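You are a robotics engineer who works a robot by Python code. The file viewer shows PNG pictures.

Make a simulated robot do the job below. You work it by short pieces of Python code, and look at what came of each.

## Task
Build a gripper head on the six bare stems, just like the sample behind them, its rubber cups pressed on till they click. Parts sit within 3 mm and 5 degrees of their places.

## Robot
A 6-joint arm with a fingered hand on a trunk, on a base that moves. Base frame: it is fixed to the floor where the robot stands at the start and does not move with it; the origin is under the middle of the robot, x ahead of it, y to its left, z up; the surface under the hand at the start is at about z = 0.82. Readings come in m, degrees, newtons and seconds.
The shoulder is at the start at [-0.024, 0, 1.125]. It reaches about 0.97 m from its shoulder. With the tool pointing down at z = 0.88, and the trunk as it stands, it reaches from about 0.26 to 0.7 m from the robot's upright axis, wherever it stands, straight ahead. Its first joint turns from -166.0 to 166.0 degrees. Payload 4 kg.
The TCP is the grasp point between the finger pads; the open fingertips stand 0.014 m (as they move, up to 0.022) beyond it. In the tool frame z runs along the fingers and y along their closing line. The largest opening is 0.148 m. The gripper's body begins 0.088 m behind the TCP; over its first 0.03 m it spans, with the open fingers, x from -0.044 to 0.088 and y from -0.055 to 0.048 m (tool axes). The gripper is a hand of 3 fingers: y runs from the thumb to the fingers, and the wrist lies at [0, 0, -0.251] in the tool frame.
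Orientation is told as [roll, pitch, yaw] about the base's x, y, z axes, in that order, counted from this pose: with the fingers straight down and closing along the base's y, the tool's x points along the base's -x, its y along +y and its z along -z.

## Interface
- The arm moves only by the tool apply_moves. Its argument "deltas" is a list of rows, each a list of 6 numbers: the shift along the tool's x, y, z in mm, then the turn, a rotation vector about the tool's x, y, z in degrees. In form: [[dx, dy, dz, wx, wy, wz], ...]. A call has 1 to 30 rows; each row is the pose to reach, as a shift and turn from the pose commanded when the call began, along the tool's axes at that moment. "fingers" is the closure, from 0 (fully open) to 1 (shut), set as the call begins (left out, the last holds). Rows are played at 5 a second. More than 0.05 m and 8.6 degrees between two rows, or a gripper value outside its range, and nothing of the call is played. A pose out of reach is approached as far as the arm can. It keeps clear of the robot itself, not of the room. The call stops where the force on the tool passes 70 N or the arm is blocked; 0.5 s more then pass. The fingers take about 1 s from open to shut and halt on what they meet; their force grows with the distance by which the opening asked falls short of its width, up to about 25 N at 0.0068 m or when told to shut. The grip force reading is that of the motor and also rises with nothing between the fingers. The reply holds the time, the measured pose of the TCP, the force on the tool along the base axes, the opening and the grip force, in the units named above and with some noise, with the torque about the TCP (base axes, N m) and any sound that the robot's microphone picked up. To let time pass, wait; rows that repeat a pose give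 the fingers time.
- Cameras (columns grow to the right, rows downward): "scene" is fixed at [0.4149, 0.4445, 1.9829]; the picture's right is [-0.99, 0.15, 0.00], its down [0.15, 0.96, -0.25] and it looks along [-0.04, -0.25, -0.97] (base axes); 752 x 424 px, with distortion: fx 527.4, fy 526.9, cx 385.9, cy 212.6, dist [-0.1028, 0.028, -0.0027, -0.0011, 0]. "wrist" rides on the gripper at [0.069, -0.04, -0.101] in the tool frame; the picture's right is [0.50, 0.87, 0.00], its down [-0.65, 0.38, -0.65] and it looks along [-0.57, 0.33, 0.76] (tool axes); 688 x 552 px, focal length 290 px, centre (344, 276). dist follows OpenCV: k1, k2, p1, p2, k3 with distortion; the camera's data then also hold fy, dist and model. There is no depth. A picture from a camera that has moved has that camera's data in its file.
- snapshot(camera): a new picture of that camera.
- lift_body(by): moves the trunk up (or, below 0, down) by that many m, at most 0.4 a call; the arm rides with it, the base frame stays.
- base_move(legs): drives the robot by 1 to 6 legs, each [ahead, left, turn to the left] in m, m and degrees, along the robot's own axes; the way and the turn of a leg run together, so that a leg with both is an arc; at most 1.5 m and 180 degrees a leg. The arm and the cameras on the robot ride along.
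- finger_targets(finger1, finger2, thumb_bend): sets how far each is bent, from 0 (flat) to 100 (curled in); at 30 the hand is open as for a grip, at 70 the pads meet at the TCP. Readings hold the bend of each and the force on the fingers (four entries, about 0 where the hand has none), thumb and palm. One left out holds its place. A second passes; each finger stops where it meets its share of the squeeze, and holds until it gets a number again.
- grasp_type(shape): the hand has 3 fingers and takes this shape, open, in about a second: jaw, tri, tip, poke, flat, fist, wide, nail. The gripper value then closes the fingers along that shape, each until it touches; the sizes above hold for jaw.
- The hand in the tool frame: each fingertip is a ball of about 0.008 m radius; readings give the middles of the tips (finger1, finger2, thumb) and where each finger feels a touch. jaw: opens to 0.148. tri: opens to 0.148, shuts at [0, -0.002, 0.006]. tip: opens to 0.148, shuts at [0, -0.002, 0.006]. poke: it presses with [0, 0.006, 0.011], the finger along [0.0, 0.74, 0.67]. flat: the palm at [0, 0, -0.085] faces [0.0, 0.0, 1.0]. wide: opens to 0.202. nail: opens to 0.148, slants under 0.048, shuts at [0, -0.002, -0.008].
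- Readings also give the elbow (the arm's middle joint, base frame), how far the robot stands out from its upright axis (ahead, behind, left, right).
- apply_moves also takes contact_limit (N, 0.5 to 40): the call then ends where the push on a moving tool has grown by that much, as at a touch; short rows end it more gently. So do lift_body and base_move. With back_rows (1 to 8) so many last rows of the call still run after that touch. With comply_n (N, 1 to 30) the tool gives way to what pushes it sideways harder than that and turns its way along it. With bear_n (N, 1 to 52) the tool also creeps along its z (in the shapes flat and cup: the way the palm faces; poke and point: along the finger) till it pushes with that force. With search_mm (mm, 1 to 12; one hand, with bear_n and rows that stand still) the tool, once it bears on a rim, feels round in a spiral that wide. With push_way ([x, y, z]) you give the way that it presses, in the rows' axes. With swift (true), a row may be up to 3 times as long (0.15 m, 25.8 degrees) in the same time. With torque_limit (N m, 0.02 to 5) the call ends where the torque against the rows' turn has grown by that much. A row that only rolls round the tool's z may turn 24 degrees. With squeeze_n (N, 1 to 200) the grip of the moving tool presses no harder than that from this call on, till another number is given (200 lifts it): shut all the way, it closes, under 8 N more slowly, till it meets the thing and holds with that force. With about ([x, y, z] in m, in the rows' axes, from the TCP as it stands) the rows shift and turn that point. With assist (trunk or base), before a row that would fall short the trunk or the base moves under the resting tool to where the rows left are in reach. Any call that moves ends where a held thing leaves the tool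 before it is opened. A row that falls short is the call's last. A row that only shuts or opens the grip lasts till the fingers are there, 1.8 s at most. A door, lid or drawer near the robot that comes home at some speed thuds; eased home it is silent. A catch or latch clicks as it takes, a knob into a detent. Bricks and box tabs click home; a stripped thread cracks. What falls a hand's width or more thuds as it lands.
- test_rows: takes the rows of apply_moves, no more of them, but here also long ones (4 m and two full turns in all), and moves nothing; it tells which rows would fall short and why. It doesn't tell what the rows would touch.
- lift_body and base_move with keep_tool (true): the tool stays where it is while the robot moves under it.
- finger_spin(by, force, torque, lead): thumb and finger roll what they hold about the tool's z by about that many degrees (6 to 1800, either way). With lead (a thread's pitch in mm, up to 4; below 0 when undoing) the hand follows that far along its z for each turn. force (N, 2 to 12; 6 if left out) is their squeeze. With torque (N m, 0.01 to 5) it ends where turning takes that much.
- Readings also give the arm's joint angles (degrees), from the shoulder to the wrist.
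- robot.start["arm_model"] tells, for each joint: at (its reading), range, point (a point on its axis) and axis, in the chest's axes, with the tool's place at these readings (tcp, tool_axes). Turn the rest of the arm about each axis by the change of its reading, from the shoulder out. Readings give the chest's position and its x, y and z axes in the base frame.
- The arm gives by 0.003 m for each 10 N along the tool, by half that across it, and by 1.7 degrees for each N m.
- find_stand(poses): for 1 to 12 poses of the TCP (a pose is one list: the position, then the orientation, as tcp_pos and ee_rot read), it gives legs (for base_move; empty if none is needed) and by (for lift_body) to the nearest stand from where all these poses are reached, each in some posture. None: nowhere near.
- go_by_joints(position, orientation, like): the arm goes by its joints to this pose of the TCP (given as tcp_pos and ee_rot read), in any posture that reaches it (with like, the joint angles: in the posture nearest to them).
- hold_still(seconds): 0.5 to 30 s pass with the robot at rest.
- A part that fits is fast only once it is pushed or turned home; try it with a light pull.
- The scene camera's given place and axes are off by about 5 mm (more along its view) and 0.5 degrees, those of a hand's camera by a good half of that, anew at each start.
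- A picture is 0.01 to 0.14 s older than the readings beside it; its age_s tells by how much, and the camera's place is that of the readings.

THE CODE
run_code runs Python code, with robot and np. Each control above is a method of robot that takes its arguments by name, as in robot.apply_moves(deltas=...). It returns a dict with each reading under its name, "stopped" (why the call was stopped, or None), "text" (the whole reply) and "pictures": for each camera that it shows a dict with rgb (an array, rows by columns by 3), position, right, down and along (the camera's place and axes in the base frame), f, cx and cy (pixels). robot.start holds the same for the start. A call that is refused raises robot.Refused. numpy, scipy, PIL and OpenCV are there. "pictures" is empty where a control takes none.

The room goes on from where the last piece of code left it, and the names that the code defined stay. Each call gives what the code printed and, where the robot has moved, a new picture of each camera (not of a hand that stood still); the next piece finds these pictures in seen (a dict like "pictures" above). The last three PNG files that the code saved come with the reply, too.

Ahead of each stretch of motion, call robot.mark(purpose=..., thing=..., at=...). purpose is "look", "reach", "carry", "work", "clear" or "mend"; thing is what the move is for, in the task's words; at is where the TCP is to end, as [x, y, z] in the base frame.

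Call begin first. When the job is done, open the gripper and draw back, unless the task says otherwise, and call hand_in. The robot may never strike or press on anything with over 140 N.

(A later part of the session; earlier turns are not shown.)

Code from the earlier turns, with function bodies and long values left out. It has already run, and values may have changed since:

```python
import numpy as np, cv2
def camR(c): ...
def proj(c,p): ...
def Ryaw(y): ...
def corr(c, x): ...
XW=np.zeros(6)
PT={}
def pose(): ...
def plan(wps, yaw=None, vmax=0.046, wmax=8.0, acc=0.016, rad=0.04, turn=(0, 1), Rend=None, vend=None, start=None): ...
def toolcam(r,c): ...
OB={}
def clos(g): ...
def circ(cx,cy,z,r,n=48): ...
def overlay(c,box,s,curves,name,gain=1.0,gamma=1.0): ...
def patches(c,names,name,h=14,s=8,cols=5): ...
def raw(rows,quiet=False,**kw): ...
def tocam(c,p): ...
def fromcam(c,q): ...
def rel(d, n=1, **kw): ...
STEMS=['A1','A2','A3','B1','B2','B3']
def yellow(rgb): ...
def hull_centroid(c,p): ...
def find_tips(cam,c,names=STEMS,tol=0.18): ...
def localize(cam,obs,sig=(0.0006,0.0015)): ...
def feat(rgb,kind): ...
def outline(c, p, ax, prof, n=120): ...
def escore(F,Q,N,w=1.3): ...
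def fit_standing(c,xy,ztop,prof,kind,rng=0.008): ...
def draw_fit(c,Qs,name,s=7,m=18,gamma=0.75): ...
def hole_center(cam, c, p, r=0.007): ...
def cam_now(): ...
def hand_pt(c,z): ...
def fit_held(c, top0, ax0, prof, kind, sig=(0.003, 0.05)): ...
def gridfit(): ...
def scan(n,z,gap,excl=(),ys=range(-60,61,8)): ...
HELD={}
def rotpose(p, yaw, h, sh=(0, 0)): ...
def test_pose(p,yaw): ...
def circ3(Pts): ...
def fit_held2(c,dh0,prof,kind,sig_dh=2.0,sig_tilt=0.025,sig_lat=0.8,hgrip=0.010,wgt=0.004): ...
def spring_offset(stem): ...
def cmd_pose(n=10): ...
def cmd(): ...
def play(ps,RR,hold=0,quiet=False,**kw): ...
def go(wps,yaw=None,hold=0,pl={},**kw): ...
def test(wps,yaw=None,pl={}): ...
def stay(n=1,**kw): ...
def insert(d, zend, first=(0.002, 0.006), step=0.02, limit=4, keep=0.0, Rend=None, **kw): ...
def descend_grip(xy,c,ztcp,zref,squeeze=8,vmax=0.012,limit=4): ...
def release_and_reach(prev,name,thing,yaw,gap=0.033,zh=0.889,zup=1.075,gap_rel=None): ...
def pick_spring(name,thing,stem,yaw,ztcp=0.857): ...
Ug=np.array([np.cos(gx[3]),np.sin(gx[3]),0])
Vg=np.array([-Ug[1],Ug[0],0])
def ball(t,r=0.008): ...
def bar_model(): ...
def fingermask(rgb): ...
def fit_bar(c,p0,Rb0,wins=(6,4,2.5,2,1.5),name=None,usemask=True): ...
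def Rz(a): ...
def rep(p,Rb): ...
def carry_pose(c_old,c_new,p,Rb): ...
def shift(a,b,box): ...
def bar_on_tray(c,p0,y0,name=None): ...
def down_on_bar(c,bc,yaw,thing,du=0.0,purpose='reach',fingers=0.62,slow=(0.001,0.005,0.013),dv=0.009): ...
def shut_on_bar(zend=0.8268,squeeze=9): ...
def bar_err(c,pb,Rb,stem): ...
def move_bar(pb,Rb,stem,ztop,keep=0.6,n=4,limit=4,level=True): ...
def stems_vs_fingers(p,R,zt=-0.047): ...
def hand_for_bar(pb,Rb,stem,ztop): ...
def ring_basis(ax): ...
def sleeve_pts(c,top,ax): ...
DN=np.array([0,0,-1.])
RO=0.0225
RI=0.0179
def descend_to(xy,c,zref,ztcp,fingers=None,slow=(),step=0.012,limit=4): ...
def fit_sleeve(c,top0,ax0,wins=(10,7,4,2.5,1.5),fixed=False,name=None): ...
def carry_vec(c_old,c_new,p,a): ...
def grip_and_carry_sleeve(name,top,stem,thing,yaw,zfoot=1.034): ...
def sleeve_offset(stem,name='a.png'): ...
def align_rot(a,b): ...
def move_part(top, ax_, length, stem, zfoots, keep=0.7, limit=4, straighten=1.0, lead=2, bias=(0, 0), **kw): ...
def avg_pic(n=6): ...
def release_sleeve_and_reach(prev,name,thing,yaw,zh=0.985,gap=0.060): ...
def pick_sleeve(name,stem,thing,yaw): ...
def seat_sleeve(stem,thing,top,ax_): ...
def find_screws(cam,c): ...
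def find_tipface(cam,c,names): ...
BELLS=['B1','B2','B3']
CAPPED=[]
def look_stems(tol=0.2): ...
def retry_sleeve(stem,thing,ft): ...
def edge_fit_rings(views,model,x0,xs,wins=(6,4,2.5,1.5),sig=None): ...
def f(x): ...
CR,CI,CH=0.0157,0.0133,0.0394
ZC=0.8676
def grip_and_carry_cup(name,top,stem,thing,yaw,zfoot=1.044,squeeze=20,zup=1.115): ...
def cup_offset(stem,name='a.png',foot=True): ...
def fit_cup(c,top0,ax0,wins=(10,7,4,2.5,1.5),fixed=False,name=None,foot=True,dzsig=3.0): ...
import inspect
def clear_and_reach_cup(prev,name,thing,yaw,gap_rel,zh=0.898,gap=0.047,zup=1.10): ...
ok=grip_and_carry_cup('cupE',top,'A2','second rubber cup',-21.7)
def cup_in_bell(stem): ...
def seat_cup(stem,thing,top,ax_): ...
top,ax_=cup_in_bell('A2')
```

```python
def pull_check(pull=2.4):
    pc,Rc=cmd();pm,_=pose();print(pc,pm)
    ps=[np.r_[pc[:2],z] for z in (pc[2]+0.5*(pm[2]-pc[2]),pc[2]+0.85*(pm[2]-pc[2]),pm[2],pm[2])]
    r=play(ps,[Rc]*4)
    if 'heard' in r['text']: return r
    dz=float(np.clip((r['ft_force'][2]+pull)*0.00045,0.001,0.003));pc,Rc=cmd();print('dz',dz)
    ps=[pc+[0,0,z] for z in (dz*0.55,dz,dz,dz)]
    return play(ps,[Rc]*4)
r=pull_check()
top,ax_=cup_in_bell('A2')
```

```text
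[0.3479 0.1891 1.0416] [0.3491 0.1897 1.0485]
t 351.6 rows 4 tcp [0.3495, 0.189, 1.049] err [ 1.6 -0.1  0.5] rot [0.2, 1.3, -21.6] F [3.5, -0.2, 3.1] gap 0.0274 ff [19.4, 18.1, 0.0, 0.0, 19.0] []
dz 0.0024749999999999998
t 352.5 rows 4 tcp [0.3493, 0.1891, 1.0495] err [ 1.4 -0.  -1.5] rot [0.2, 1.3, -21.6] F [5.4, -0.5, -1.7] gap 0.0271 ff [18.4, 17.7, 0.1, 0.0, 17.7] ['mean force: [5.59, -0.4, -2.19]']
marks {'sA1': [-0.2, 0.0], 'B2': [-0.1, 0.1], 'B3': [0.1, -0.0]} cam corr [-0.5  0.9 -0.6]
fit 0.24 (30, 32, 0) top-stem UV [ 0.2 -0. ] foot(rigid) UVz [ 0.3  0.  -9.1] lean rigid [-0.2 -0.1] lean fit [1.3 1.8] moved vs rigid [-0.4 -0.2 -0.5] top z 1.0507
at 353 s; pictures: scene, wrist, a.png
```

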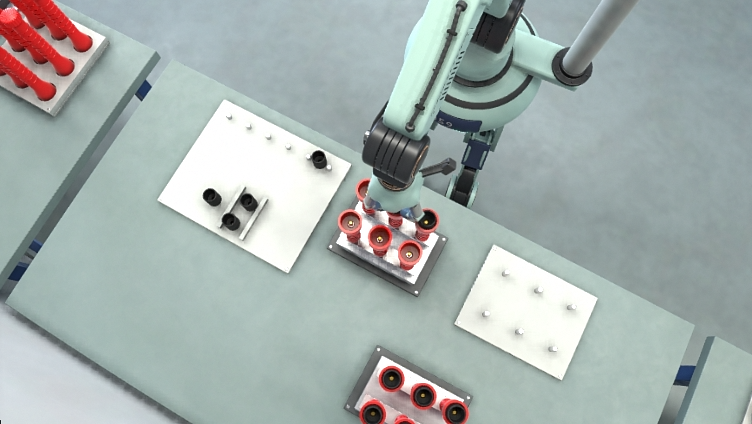

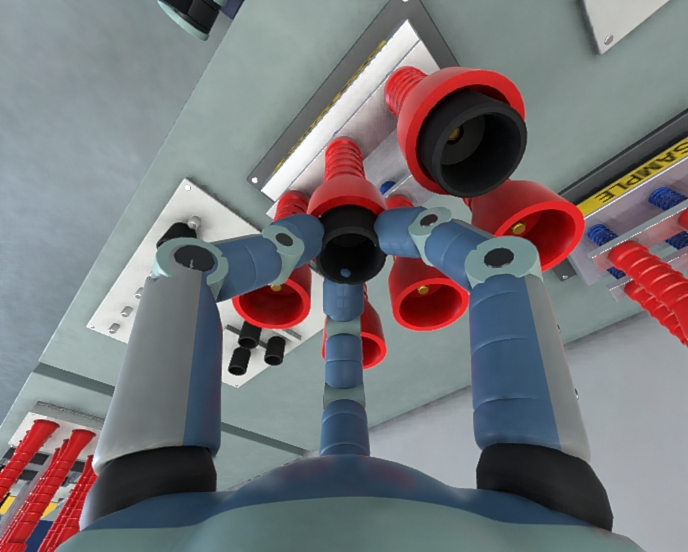

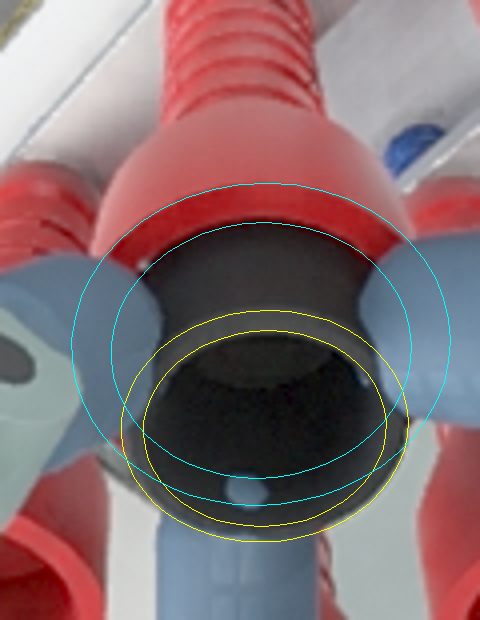

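```python
pc,Rc=cmd()
ps=[pc+[0.0007,0,0.0005],pc+[0.0014,0,0.0009],pc+[0.0014,0,0.0009],pc+[0.0014,0,0.0009]]
r=play(ps,[Rc]*4)
```

```text
t 353.4 rows 4 tcp [0.35, 0.1878, 1.0505] err [ 0.7 -1.3 -1.4] rot [0.1, 1.3, -21.6] F [0.8, -0.4, -5.7] gap 0.0267 ff [18.3, 15.5, 0.0, 0.1, 17.0] ['mean force: [1.21, -0.35, -5.49]']
at 353 s; pictures: scene, wrist
```

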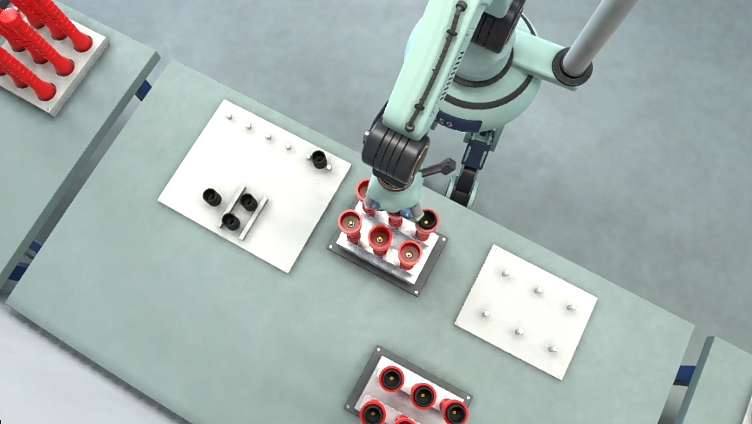

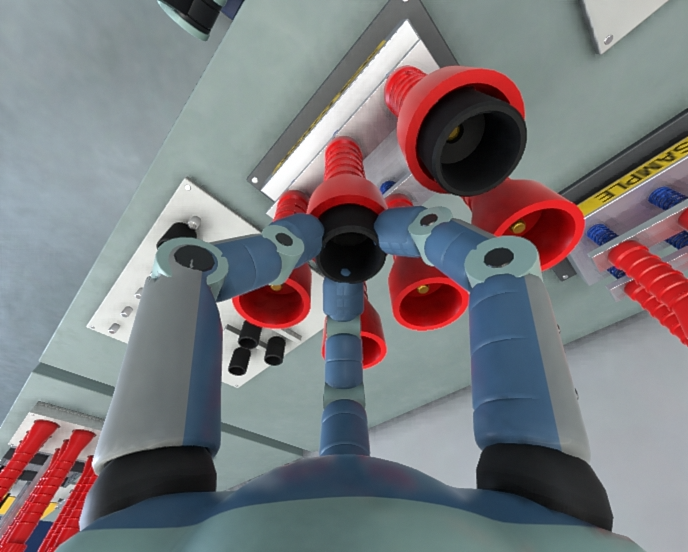

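```python
CAPPED.append('A2')
pc,Rc=cmd();t=np.r_[OB['cupA'][:2],0.898]
if test([[pc[0],pc[1],1.10],[t[0],t[1],1.08],t],-21.7,dict(rad=[0.028,0.075],turn=(0.15,0.85),acc=0.011)):
    ps,RR,y=plan([[pc[0],pc[1],1.10],[t[0],t[1],1.08],t],-21.7,start=cmd(),rad=[0.028,0.075],turn=(0.15,0.85),acc=0.011)
    print(np.round(np.array(ps),3))
    print({k:np.round(v,3) for k,v in PT.items() if k in STEMS})
```

```text
13 every row is in reach
[[0.349 0.189 1.064]
 [0.352 0.186 1.089]
 [0.374 0.159 1.097]
 [0.401 0.125 1.093]
 [0.428 0.091 1.089]
 [0.455 0.057 1.084]
 [0.479 0.027 1.064]
 [0.491 0.012 1.025]
 [0.492 0.011 0.982]
 [0.492 0.011 0.945]
 [0.492 0.011 0.919]
 [0.492 0.011 0.903]
 [0.492 0.011 0.898]]
{'A1': array([0.395, 0.155, 1.02 ]), 'A3': array([0.296, 0.229, 1.02 ]), 'B1': array([0.436, 0.209, 1.02 ]), 'B2': array([0.386, 0.246, 1.02 ]), 'B3': array([0.337, 0.283, 1.02 ]), 'A2': array([0.346, 0.192, 1.02 ])}
at 353 s; pictures: scene, wrist
```

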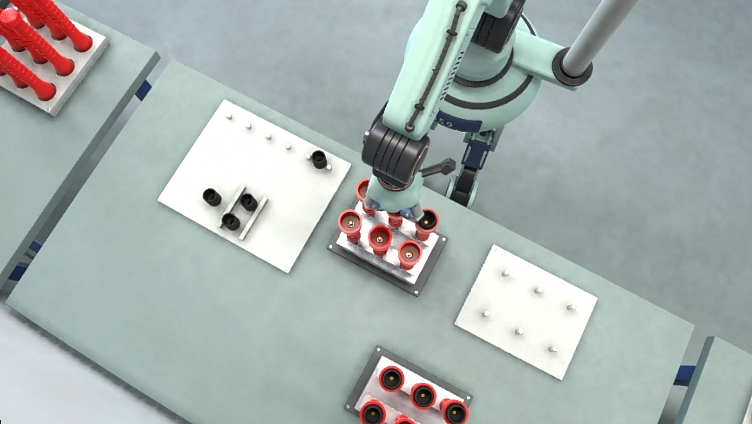

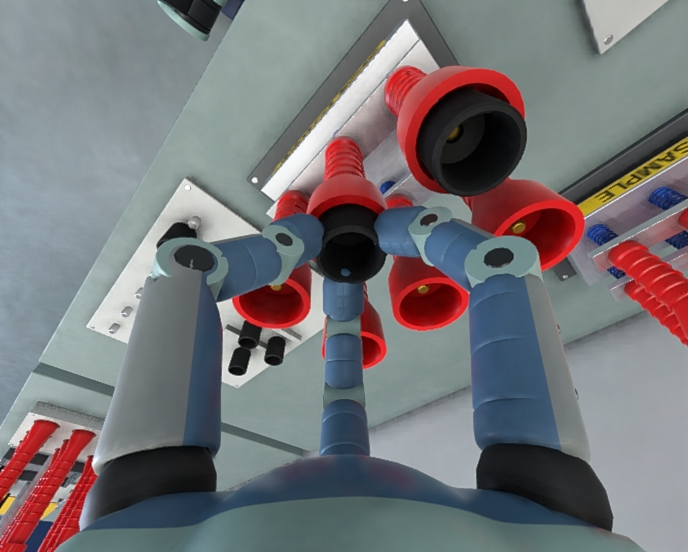

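```python
r=clear_and_reach_cup('second rubber cup','cupA','third rubber cup',-21.7,0.047)
c=cam_now(); top,ax_,e,n=fit_cup(c,np.r_[OB['cupA'][:2],ZC],DN,name='a.png');print(top,ax_,e,n,hand_pt(c,top[2]))
```

```text
t 354.9 rows 1 tcp [0.35, 0.1878, 1.0505] err [ 0.7 -1.3 -1.4] rot [0.1, 1.3, -21.7] F [0.7, 0.2, -0.1] gap 0.0475 ff [0.0, 0.0, 0.0, 0.1, 0.0] ['mean force: [0.26, 0.04, 0.07]']
t 357.7 rows 13 tcp [0.4928, 0.0116, 0.8981] err [1.1 0.6 0.1] rot [0.0, 0.1, -21.6] F [0.1, 0.0, -0.6] gap 0.0473 ff [0.0, 0.0, 0.1, 0.0, 0.0] []
[0.4942 0.0086 0.8678] [ 0.0008  0.0045 -1.    ] 0.23 (32, 36, 26) [0.4922 0.0114 0.8678]
at 358 s; pictures: scene, wrist, a.png
```

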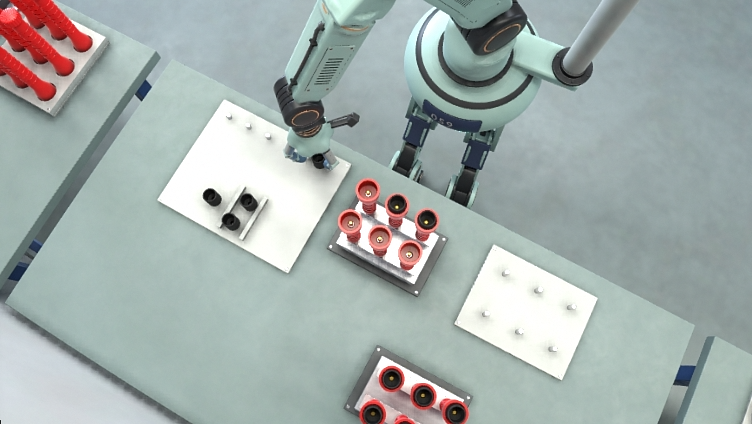

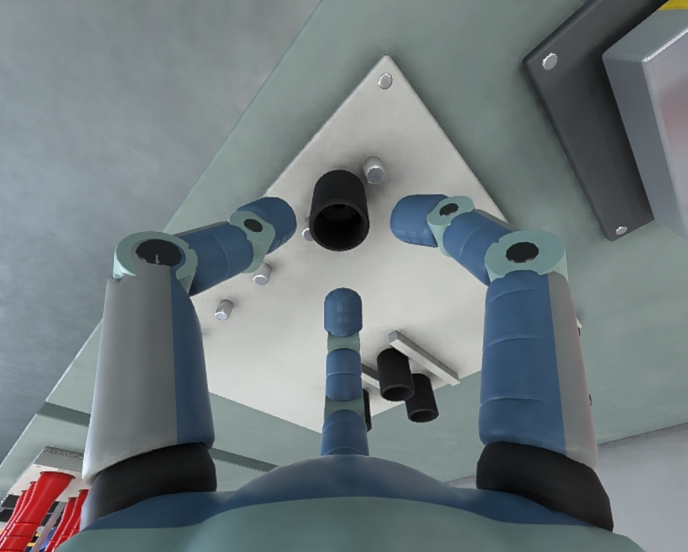

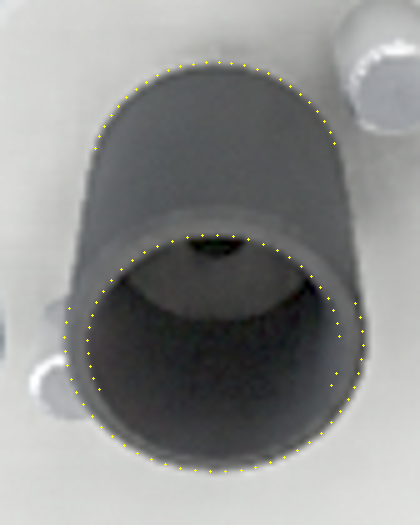

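```python
def pick_and_carry(name,stem,thing,yaw,top,c):
    robot.mark(purpose='reach',thing=thing,at=[top[0],top[1],top[2]+0.001])
    r=descend_to(top[:2],c,top[2],top[2]+0.001)
    c=cam_now(); top,ax_,e,n=fit_cup(c,top,DN,wins=(7,4,2.5,1.5));hp=hand_pt(c,top[2]);dz=pose()[0][2]-top[2]
    print('down',top,ax_,e,n,'cup-hand',np.round((top-hp)*1000,1),'tcp-top',round(dz*1000,1))
    if r['stopped'] or not -0.0018<dz<0.0018 or np.linalg.norm(top-hp)>0.003: return None,top,ax_
    if not grip_and_carry_cup(name,top,stem,thing,yaw): return None,top,ax_
    ft,top,ax_=cup_offset(stem);print('top-tcp',top[2]-pose()[0][2])
    return ft,top,ax_
ft,top,ax_=pick_and_carry('cupA','A1','third rubber cup',-21.7,top,c)
```

```text
t 359.3 rows 4 tcp [0.495, 0.0085, 0.8682] err [ 0.2 -0.3 -0.6] rot [0.0, 0.1, -21.7] F [0.4, -0.4, -0.1] gap 0.0473 ff [0.1, 0.1, 0.0, 0.0, 0.0] []
down [0.4918 0.0093 0.8684] [-0.0044  0.0076 -1.    ] 0.25 (33, 36, 26) cup-hand [-0.2 -0.2  0. ] tcp-top -0.2
t 360.8 rows 2 tcp [0.494, 0.0085, 0.8693] err [-0.8 -0.3  0.5] rot [0.1, 0.1, -21.7] F [0.0, -1.3, 0.1] gap 0.0259 ff [12.9, 10.3, 0.0, 0.0, 12.6] ['mean force: [-0.01, -0.02, 0.1]']
[[0.019, 0.0123, 0.0058], [-0.016, 0.0089, 0.0054], [0.0008, -0.0177, 0.0055]] 14.3
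gripped [0.4946 0.0124 0.8688] [ 0.0268 -0.0229 -0.9994] 0.24 (32, 36, 24)
14 every row is in reach
t 364.1 rows 14 tcp [0.394, 0.1502, 1.0831] err [ 0.3 -1.8 -0.8] rot [0.0, 0.1, -21.7] F [-0.3, 0.7, -1.4] gap 0.0244 ff [20.7, 14.8, 0.0, 0.1, 18.4] []
marks {'sA1': [-0.0, 0.2], 'B1': [-0.1, 0.0], 'B2': [-0.1, 0.2], 'B3': [0.2, -0.2]} cam corr [-0.1  0.3 -0.7]
fit 0.24 (29, 36, 25) foot-stem U,V,z [-0.5 -0.9 24.1] lean U,V [-2.51 -1.12] top z 1.0839
top-tcp 0.0007656426386202231
at 364 s; pictures: scene, wrist, a.png
```

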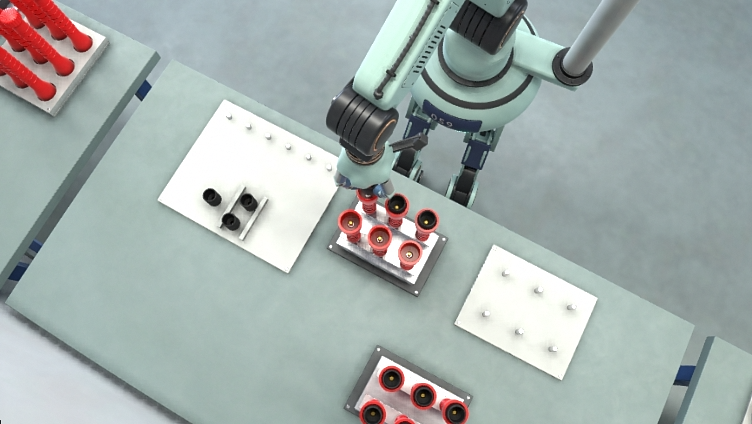

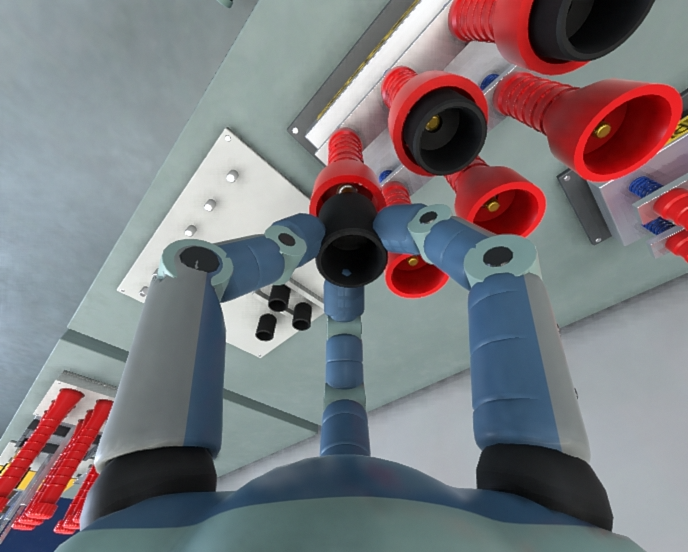

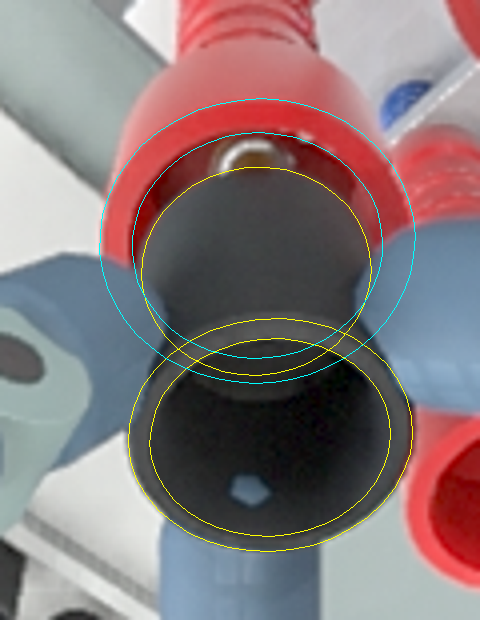

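```python
r=move_part(top,ax_,CH,'A1',[1.041,1.037,1.031,1.024],keep=0.7,limit=4)
top,ax_=cup_in_bell('A1')
```

```text
t 365.6 rows 4 tcp [0.3964, 0.1504, 1.063] err [-0.2 -1.1 -0.1] rot [-0.6, 2.7, -21.7] F [-0.7, -0.2, -0.3] gap 0.0245 ff [20.9, 14.8, 0.1, 0.0, 18.6] []
marks {'sA1': [-0.0, -0.0], 'B1': [-0.1, 0.1], 'B2': [-0.0, 0.1], 'B3': [0.1, -0.1]} cam corr [-0.7  0.2 -0.9]
fit 0.23 (32, 36, 0) top-stem UV [-0.3 -0.6] foot(rigid) UVz [-0.1 -0.7  4.1] lean rigid [-0.2  0.2] lean fit [0.3 1.5] moved vs rigid [-0.6 -0.1  0.8] top z 1.064
at 366 s; pictures: scene, wrist, a.png
```

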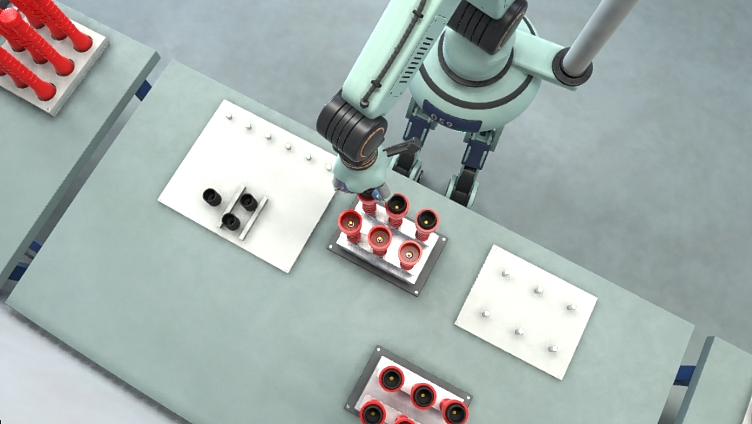

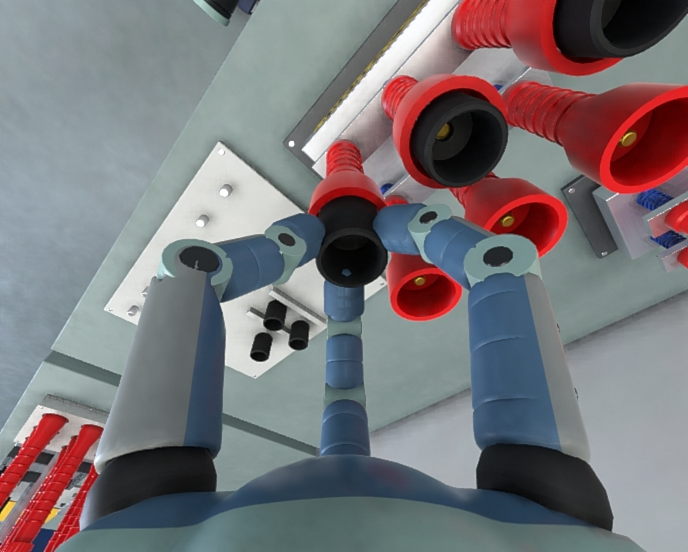

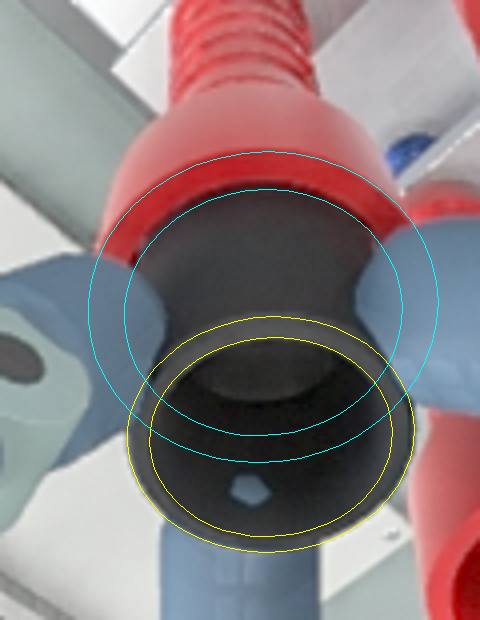

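```python
def pull_check(pull=3.0):
    pc,Rc=cmd();pm,_=pose()
    ps=[np.r_[pc[:2],z] for z in (pc[2]+0.5*(pm[2]-pc[2]),pc[2]+0.87*(pm[2]-pc[2]),pm[2])]
    r=play(ps,[Rc]*3)
    if 'heard' in r['text']: return r
    F=np.array(r['ft_force']);dz=float(np.clip((F[2]+pull)*0.00042,0.0008,0.003));pc,Rc=cmd()
    d=np.r_[np.clip(F[:2]*0.00022,-0.001,0.001),dz];print('d',d*1000)
    return play([pc+d*0.55,pc+d,pc+d,pc+d],[Rc]*4)
r=seat_cup('A1','third rubber cup',top,ax_)
if 'snap' in r['text']: r=pull_check()
top,ax_=cup_in_bell('A1')
```

```text
t 366.8 rows 3 tcp [0.3957, 0.1504, 1.0588] err [-1.4 -1.3  6.3] rot [-0.6, 2.7, -21.7] F [0.3, 0.4, 1.1] gap 0.0247 ff [21.1, 15.4, 0.0, 0.0, 18.7] ["stopped in row 3: the force on the tool changed by as much as was asked; the commanded pose now lies on the row's line, as far along as the tool got"]
marks {'sA1': [-0.0, 0.1], 'B2': [-0.1, 0.1], 'B3': [0.1, -0.1]} cam corr [ 0.5  0.2 -0.4]
fit 0.19 (27, 36, 0) top-stem UV [-1.  -0.9] foot(rigid) UVz [-0.9 -1.1  0.6] lean rigid [-0.2  0.1] lean fit [0.2 1.2] moved vs rigid [0.1 0.2 0.2] top z 1.0604
at 367 s; pictures: scene, wrist, a.png
```

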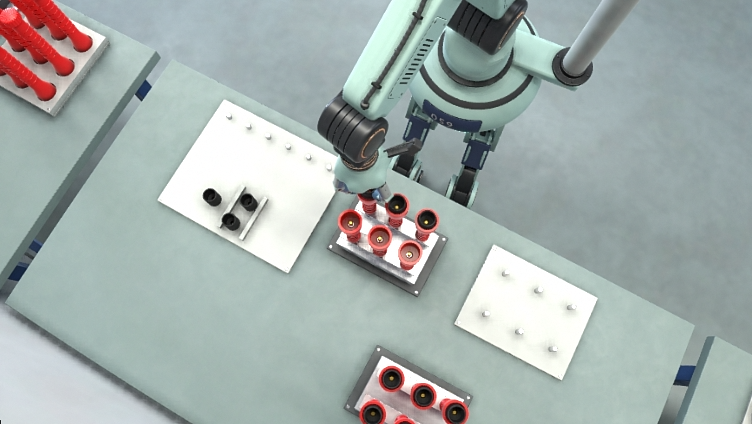

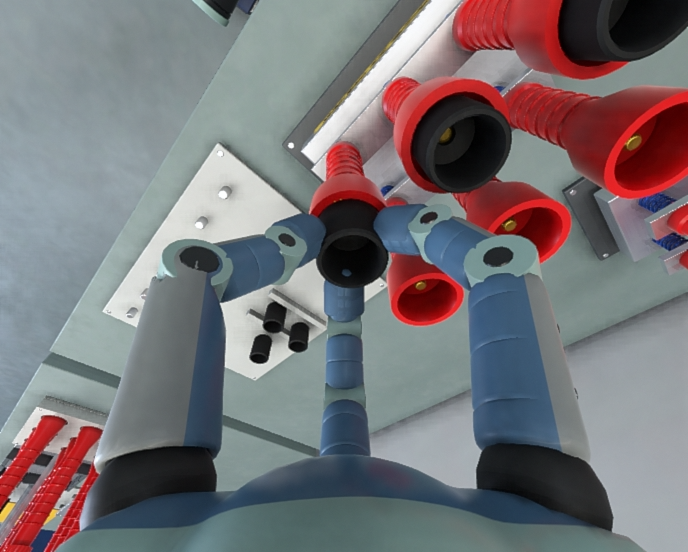

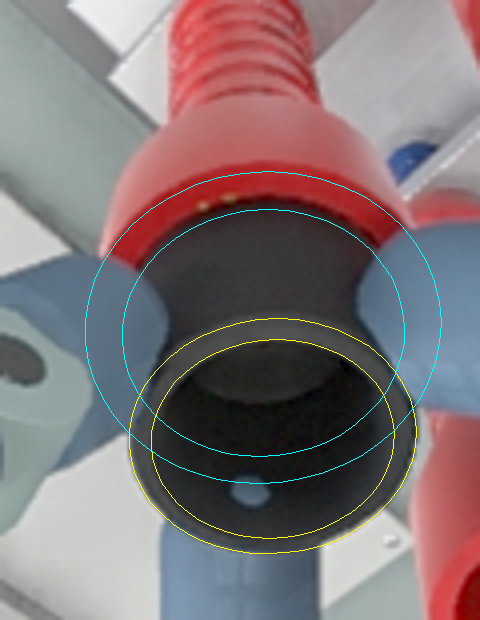

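```python
print(cmd()[0],pose()[0])
def reseat(stem,top,ax_,keep=0.8):
    r=move_part(top,ax_,CH,stem,[1.0218,1.0195,1.014],keep=keep,limit=5,straighten=0,lead=1)
    if r['stopped']: return r
    return stay(4,bear_n=20)
r=reseat('A1',top,ax_)
if 'snap' in r['text']: r=pull_check()
top,ax_=cup_in_bell('A1')
```

```text
[0.3966 0.151  1.0582] [0.3957 0.1504 1.0588]
t 367.9 rows 3 tcp [0.398, 0.1511, 1.0512] err [ 0.3 -0.1 -0.1] rot [-0.6, 2.7, -21.7] F [-0.1, 0.1, 0.2] gap 0.0237 ff [20.6, 14.7, 0.0, 0.0, 18.2] []
t 368.9 rows 4 tcp [0.3994, 0.1501, 1.048] err [ 1.7 -1.1 -3.3] rot [-0.4, 2.5, -21.6] F [2.4, -1.4, 18.5] gap 0.0259 ff [26.9, 23.2, 0.0, 0.0, 31.7] ['mean force: [1.11, -0.88, 13.91]', 'heard: snap']
t 369.7 rows 3 tcp [0.3993, 0.1502, 1.0483] err [ 1.8 -0.8  0.3] rot [-0.7, 2.8, -21.7] F [3.3, -0.2, -3.5] gap 0.0256 ff [21.3, 19.3, 0.0, 0.1, 21.6] []
d [ 0.726 -0.044  0.8  ]
t 370.6 rows 4 tcp [0.3995, 0.1502, 1.0483] err [ 1.3 -0.8 -0.5] rot [-0.7, 2.8, -21.7] F [0.6, -0.3, -3.1] gap 0.0254 ff [21.8, 17.6, 0.0, 0.1, 22.3] ['mean force: [0.87, -0.03, -3.25]']
marks {'sA1': [-0.0, 0.1], 'B1': [-0.5, 0.0], 'B3': [0.2, -0.0]} cam corr [ 0.1  0.9 -1.6]
fit 0.19 (29, 36, 0) top-stem UV [0.7 0.6] foot(rigid) UVz [  0.9   0.5 -10.3] lean rigid [-0.2  0.2] lean fit [1.  1.2] moved vs rigid [ 0.1 -0.   0. ] top z 1.0496
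at 371 s; pictures: scene, wrist, a.png
```

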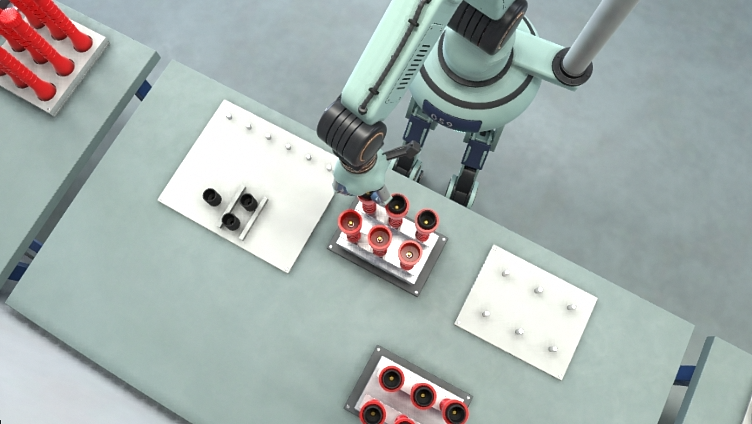

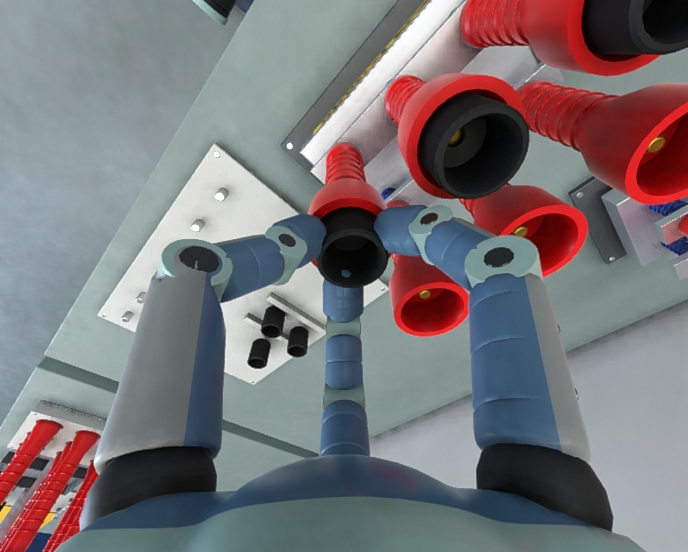

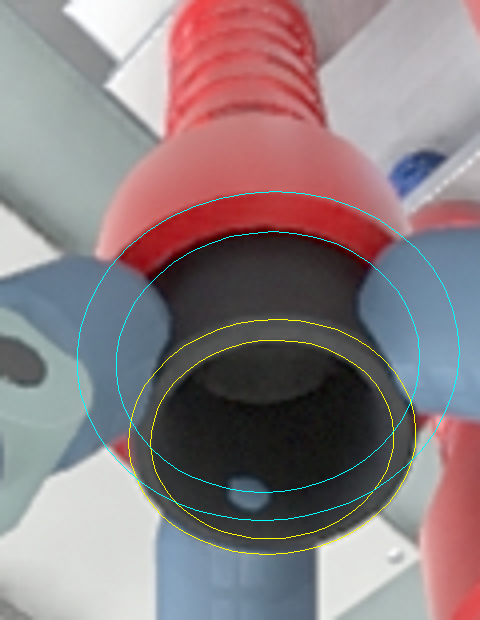

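```python
CAPPED.append('A1')
def pull_check(pull=3.0):
    pc,Rc=cmd();pm,_=pose()
    ps=[np.r_[pc[:2],pc[2]+f*(pm[2]-pc[2])] for f in (0.4,0.72,0.92,1.0)]
    r=play(ps,[Rc]*4)
    if 'heard' in r['text']: return r
    F=np.array(r['ft_force']);dz=float(np.clip((F[2]+pull)*0.00042,0.0008,0.003));pc,Rc=cmd()
    d=np.r_[np.clip(F[:2]*0.00022,-0.001,0.001),dz];print('d',d*1000)
    return play([pc+d*0.55,pc+d,pc+d,pc+d],[Rc]*4)
pc,Rc=cmd();t=np.r_[OB['cupD'][:2],0.898]
if test([[pc[0],pc[1],1.10],[t[0],t[1],1.08],t,t-[0,0,0.03]],8.3,dict(rad=[0.028,0.075,0.001],turn=(0.15,0.85),acc=0.011)):
    r=clear_and_reach_cup('third rubber cup','cupD','fourth rubber cup',8.3,0.047)
    c=cam_now(); top,ax_,e,n=fit_cup(c,np.r_[OB['cupD'][:2],ZC],DN,name='a.png');print(top,ax_,e,n,hand_pt(c,top[2]))
```

```text
15 every row is in reach
t 371.7 rows 1 tcp [0.3974, 0.1508, 1.0497] err [-0.8 -0.2  0.9] rot [-0.7, 2.8, -21.8] F [-0.5, 0.0, 0.5] gap 0.0503 ff [0.0, 0.1, 0.0, 0.0, 0.0] ['mean force: [0.29, -0.02, -1.33]']
t 375.2 rows 15 tcp [0.7029, 0.1277, 0.8977] err [ 1.2  1.6 -0.3] rot [0.0, 0.2, 8.3] F [0.4, 0.5, -0.8] gap 0.0499 ff [0.1, 0.1, 0.0, 0.0, 0.0] []
[0.7035 0.126  0.8682] [ 0.0008 -0.0007 -1.    ] 0.23 (30, 36, 26) [0.6998 0.1273 0.8682]
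at 375 s; pictures: scene, wrist, a.png
```

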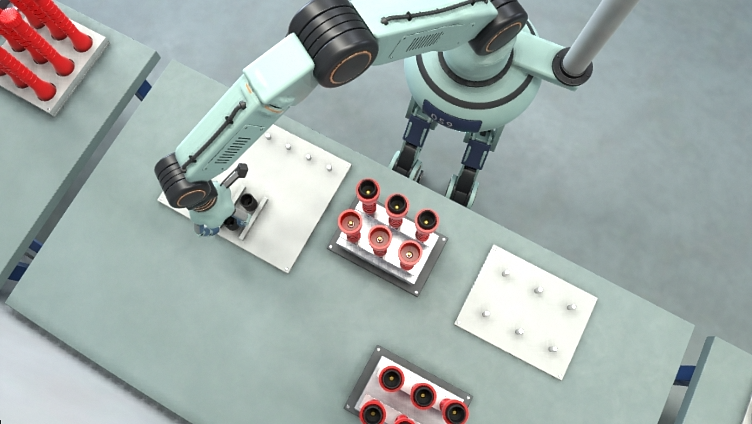

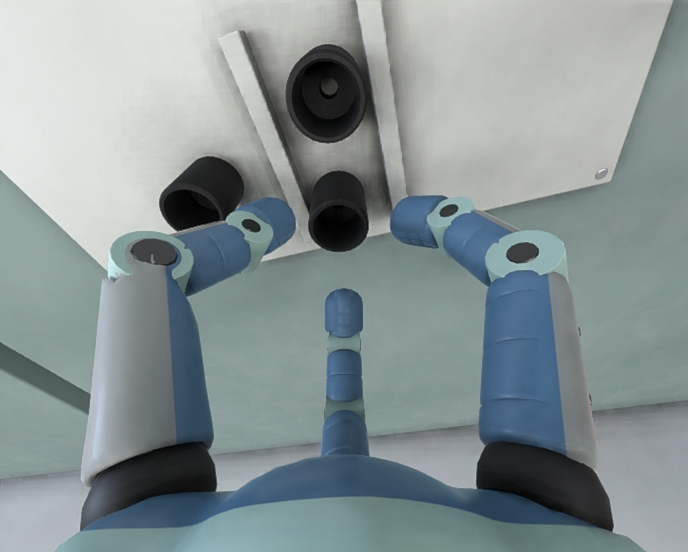

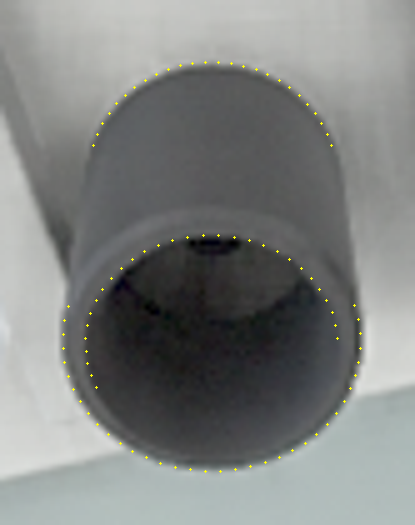

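```python
ft,top,ax_=pick_and_carry('cupD','B3','fourth rubber cup',8.3,top,c)
```

```text
t 376.9 rows 3 tcp [0.7066, 0.1279, 0.8702] err [-0.   1.5  1. ] rot [0.0, 0.2, 8.2] F [-0.4, 0.2, 0.9] gap 0.0499 ff [0.0, 0.1, 0.1, 0.0, 0.1] []
down [0.7035 0.1261 0.8682] [ 0.0007  0.0008 -1.    ] 0.26 (28, 36, 26) cup-hand [-2.2 -1.8  0. ] tcp-top 2.0
at 377 s; pictures: scene, wrist
```

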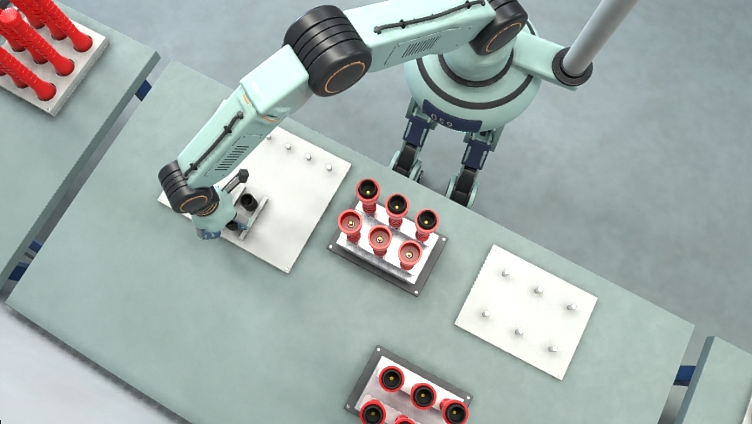

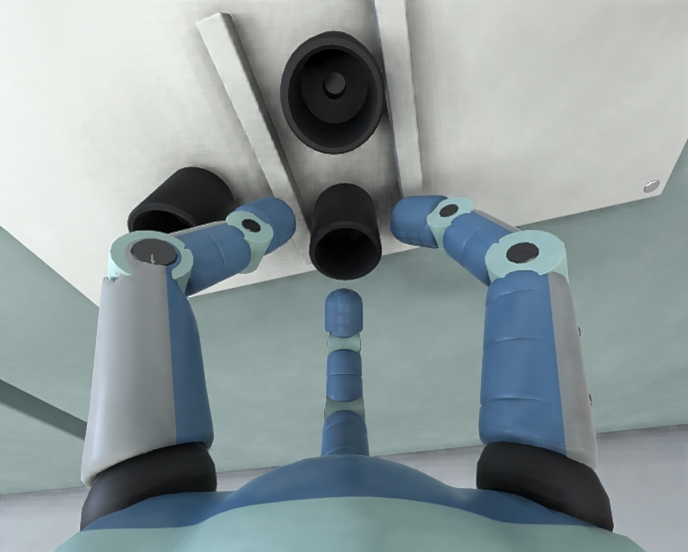

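```python
def grip_and_carry_cup(name,top,stem,thing,yaw,zfoot=1.044,squeeze=20,zup=1.115,shift=(0,0,0)):
    pc,Rc=cmd();t=pc+np.array(shift)
    r=play([t,t],[Rc,Rc],fingers=1.0,squeeze_n=squeeze);print(r['fingertips'],r['grip_force'])
    if min(r['finger forces'][0],r['finger forces'][1],r['finger forces'][4])<2: print('weak grip');return False
    c=cam_now();top,ax_,e,n=fit_cup(c,top,DN,wins=(7,4,2.5,1.5));print('gripped',top,ax_,e,n)
    pm,Rm=pose();pc,Rc=cmd();HELD.update(c=c,top=top,ax=ax_);del OB[name]
    Rr=Ryaw(yaw)@Rm.T;foot=Rr@(top+ax_*CH-pm);t=np.r_[PT[stem][:2],zfoot]-foot
    wp=[[pc[0],pc[1],zup],[t[0],t[1],zup],t];pl=dict(rad=[0.07,0.025],turn=(0.2,0.85),acc=0.009,vmax=0.044)
    if not test(wp,yaw,pl): return False
    robot.mark(purpose='carry',thing=thing,at=list(t))
    r=go(wp,yaw,pl=pl);return not r['stopped']
def pick_and_carry(name,stem,thing,yaw,top,c,descend=True):
    if descend:
        robot.mark(purpose='reach',thing=thing,at=[top[0],top[1],top[2]+0.001])
        r=descend_to(top[:2],c,top[2],top[2]+0.001)
        if r['stopped']: return None,top,DN
    c=cam_now(); top,ax_,e,n=fit_cup(c,top,DN,wins=(7,4,2.5,1.5));hp=hand_pt(c,top[2]);dz=pose()[0][2]-top[2]
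    print('down',top,ax_,e,n,'cup-hand',np.round((top-hp)*1000,1),'tcp-top',round(dz*1000,1))
    if abs(dz)>0.004 or np.linalg.norm(top-hp)>0.005: return None,top,ax_
    sh=np.r_[0.6*(top-hp)[:2],0.7*(0.0006-dz)]
    if np.linalg.norm(sh)<0.0011: sh*=0
    if not grip_and_carry_cup(name,top,stem,thing,yaw,shift=sh): return None,top,ax_
    ft,top,ax_=cup_offset(stem);print('top-tcp',top[2]-pose()[0][2])
    return ft,top,ax_
ft,top,ax_=pick_and_carry('cupD','B3','fourth rubber cup',8.3,top,c,descend=False)
```

```text
down [0.7035 0.1261 0.8682] [-0.0003  0.0006 -1.    ] 0.27 (28, 36, 26) cup-hand [-2.1 -1.8  0. ] tcp-top 2.0
t 377.7 rows 2 tcp [0.7074, 0.1271, 0.869] err [2.1 1.7 0.8] rot [0.0, 0.2, 8.2] F [-0.4, -0.2, 0.3] gap 0.0327 ff [0.3, 0.0, 0.0, 0.0, 0.3] []
[[0.0206, 0.0125, 0.006], [-0.0203, 0.0111, 0.0065], [0.0003, -0.0236, 0.005]] 0.0
weak grip
at 378 s; pictures: scene, wrist
```

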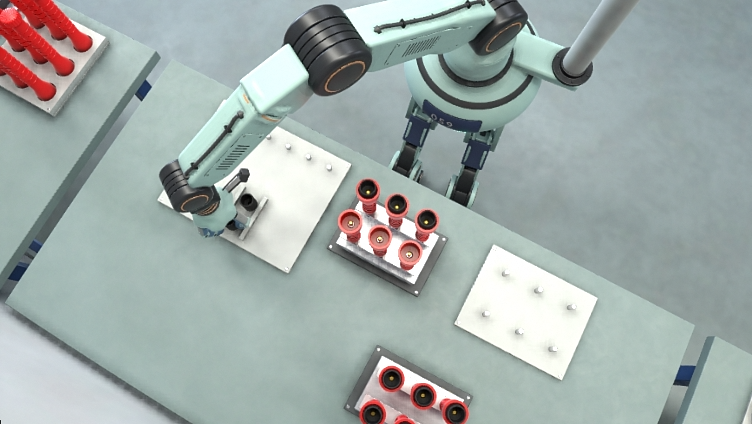

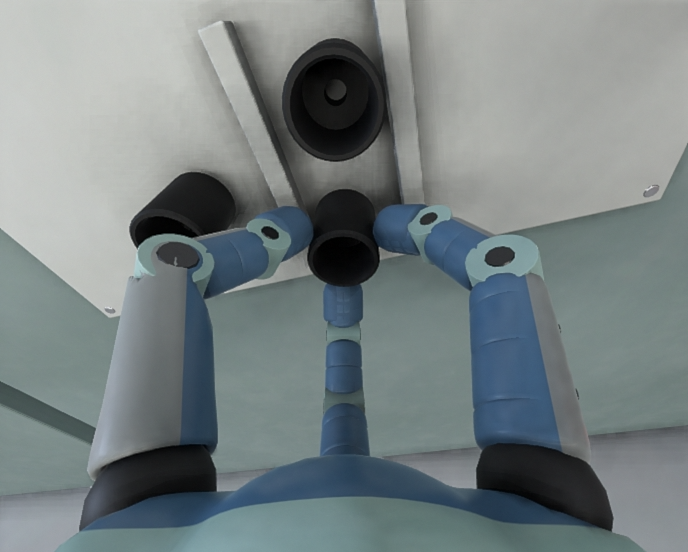

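```python
if grip_and_carry_cup('cupD',top,'B3','fourth rubber cup',8.3):
    ft,top,ax_=cup_offset('B3');print('top-tcp',top[2]-pose()[0][2])
```

```text
t 378.3 rows 2 tcp [0.7075, 0.127, 0.8689] err [2.2 1.6 0.7] rot [0.0, 0.2, 8.2] F [-0.6, -0.1, -1.0] gap 0.0271 ff [11.2, 9.6, 0.0, 0.0, 10.3] ['mean force: [0.12, 0.26, 0.36]']
[[0.0186, 0.0105, 0.0063], [-0.0165, 0.0094, 0.0052], [0.0004, -0.0212, 0.0049]] 14.0
gripped [0.705  0.1271 0.869 ] [ 0.0058  0.031  -0.9995] 0.27 (27, 36, 24)
19 every row is in reach
t 382.5 rows 19 tcp [0.3386, 0.2815, 1.0818] err [-0.3 -0.2 -1.5] rot [0.1, 0.0, 8.3] F [-0.2, -0.9, -0.7] gap 0.0275 ff [15.9, 11.9, 0.0, 0.0, 10.9] []
marks {'sB3': [-0.1, -0.1]} cam corr [-0.2  0.4  0.1]
fit 0.25 (28, 36, 24) foot-stem U,V,z [ 0.  -0.1 23.6] lean U,V [-0.2  -1.56] top z 1.0834
top-tcp 0.0015906088016828246
at 382 s; pictures: scene, wrist, a.png
```

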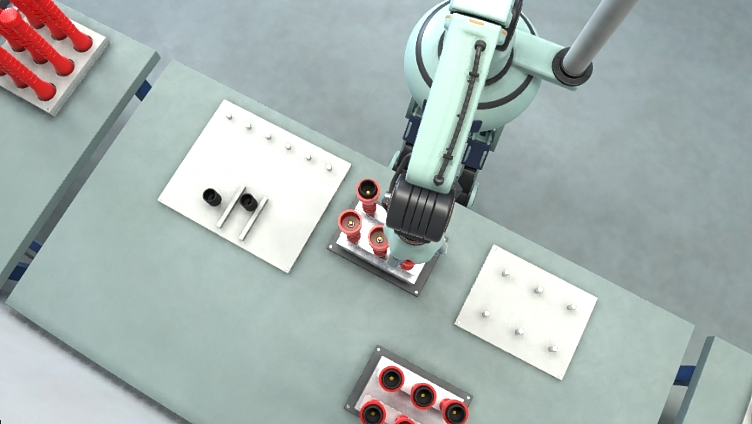

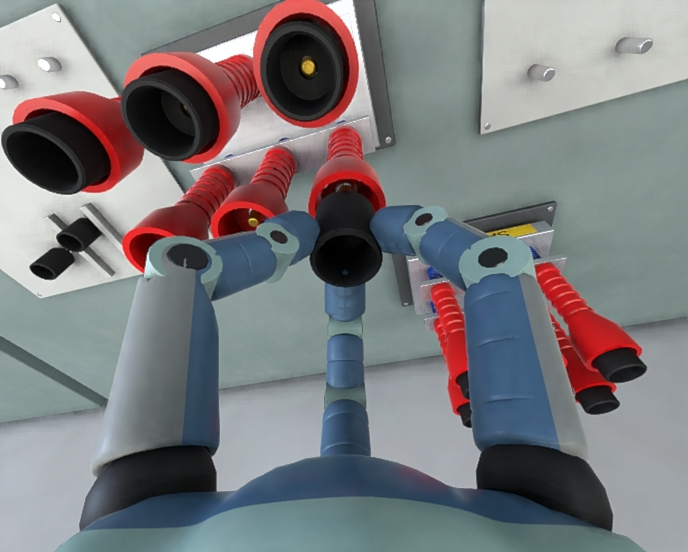

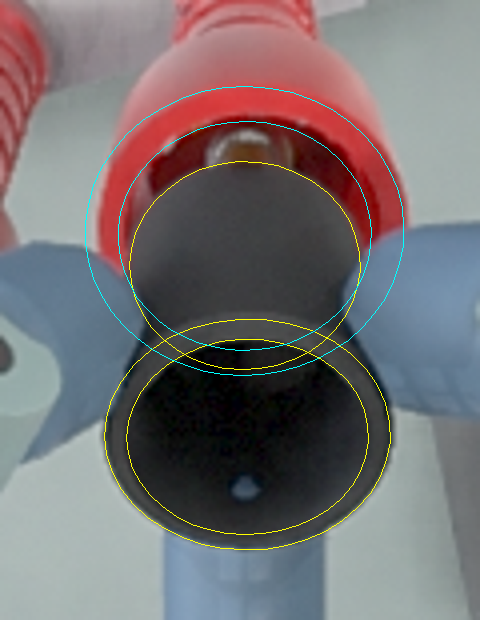

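```python
cam=robot.snapshot(camera='wrist')['pictures']['wrist'];c=corr(cam,XW)
o=find_tipface(cam,c,['A3','A2','B2','B1']);print(o,{n:proj(c,PT[n]) for n in ['A3','B2','B3','sB3']})
overlay(c,(230,30,400,240),5,[(circ(*PT[n],0.0038),'cyan') for n in ('A3','B2','B3')],'b.png',gamma=0.7)
```

```text
{} {'A3': array([307.9484,  66.2576]), 'B2': array([252.3784, 221.9219]), 'B3': array([345.4168, 198.5156]), 'sB3': array([388.6521, 139.6966])}
at 382 s; pictures: b.png
```

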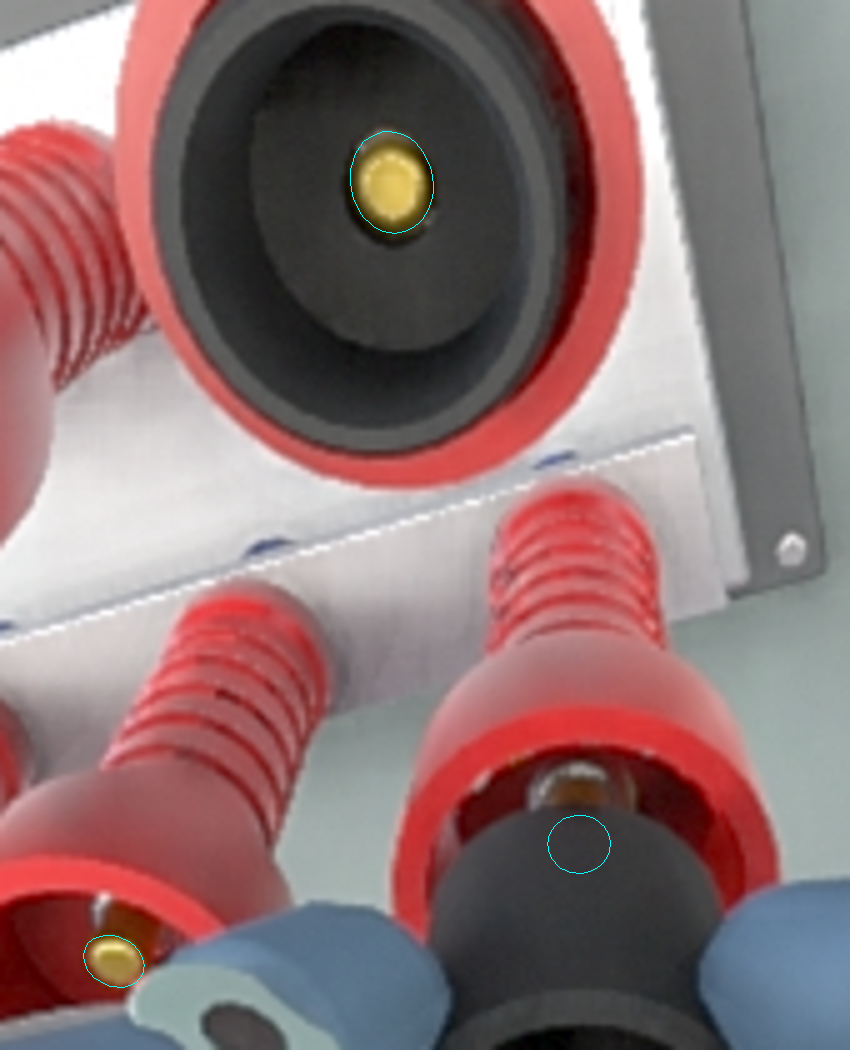

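```python
src=inspect.getsource(find_tipface).replace('6<dia<8.5','5.0<dia<8.5');exec(src,globals())
def look_stems(tol=0.2):
    cam=robot.snapshot(camera='wrist')['pictures']['wrist'];c=corr(cam,XW)
    obs=dict(find_screws(cam,c));P=c['position']
    names=[n for n in BELLS if n not in CAPPED or np.linalg.norm((P-PT[n])[:2])<0.33*(P[2]-PT[n][2])]
    obs.update({n:uv for n,uv in find_tipface(cam,c,names).items() if np.linalg.norm(uv-proj(c,PT[n]))<5})
    c2,x=localize(cam,obs);print('marks',{n:np.round(uv-proj(c2,PT[n]),1).tolist() for n,uv in obs.items()},'cam corr',np.round(camR(c).T@x[3:]*1000,1))
    return c2
ft,top,ax_=cup_offset('B3')
if np.linalg.norm(ft[:2])<0.003:
    r=move_part(top,ax_,CH,'B3',[1.041,1.037,1.031,1.024],keep=0.7,limit=4)
    top,ax_=cup_in_bell('B3')
```

```text
marks {'sB3': [-0.4, -0.3], 'B2': [0.0, 0.0], 'A3': [0.1, 0.1]} cam corr [-0.2 -0.2  0.2]
fit 0.26 (28, 36, 24) foot-stem U,V,z [ 0.3 -0.5 23.8] lean U,V [-0.3  -1.61] top z 1.0836
t 383.9 rows 4 tcp [0.3401, 0.2839, 1.0605] err [ 0.4  0.9 -2.1] rot [-0.9, 1.1, 8.3] F [0.8, 0.9, -0.6] gap 0.0279 ff [15.6, 12.8, 0.0, 0.1, 10.4] []
marks {'sB3': [-0.0, -0.1], 'A3': [-0.0, -0.0]} cam corr [0.1 0.5 0.1]
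fit 0.07 (28, 36, 0) top-stem UV [-0.4  0.2] foot(rigid) UVz [-0.3  0.3  4.6] lean rigid [-0.1 -0.1] lean fit [0.2 1.6] moved vs rigid [-0.7 -0.4  1.3] top z 1.0644
at 384 s; pictures: scene, wrist, a.png
```

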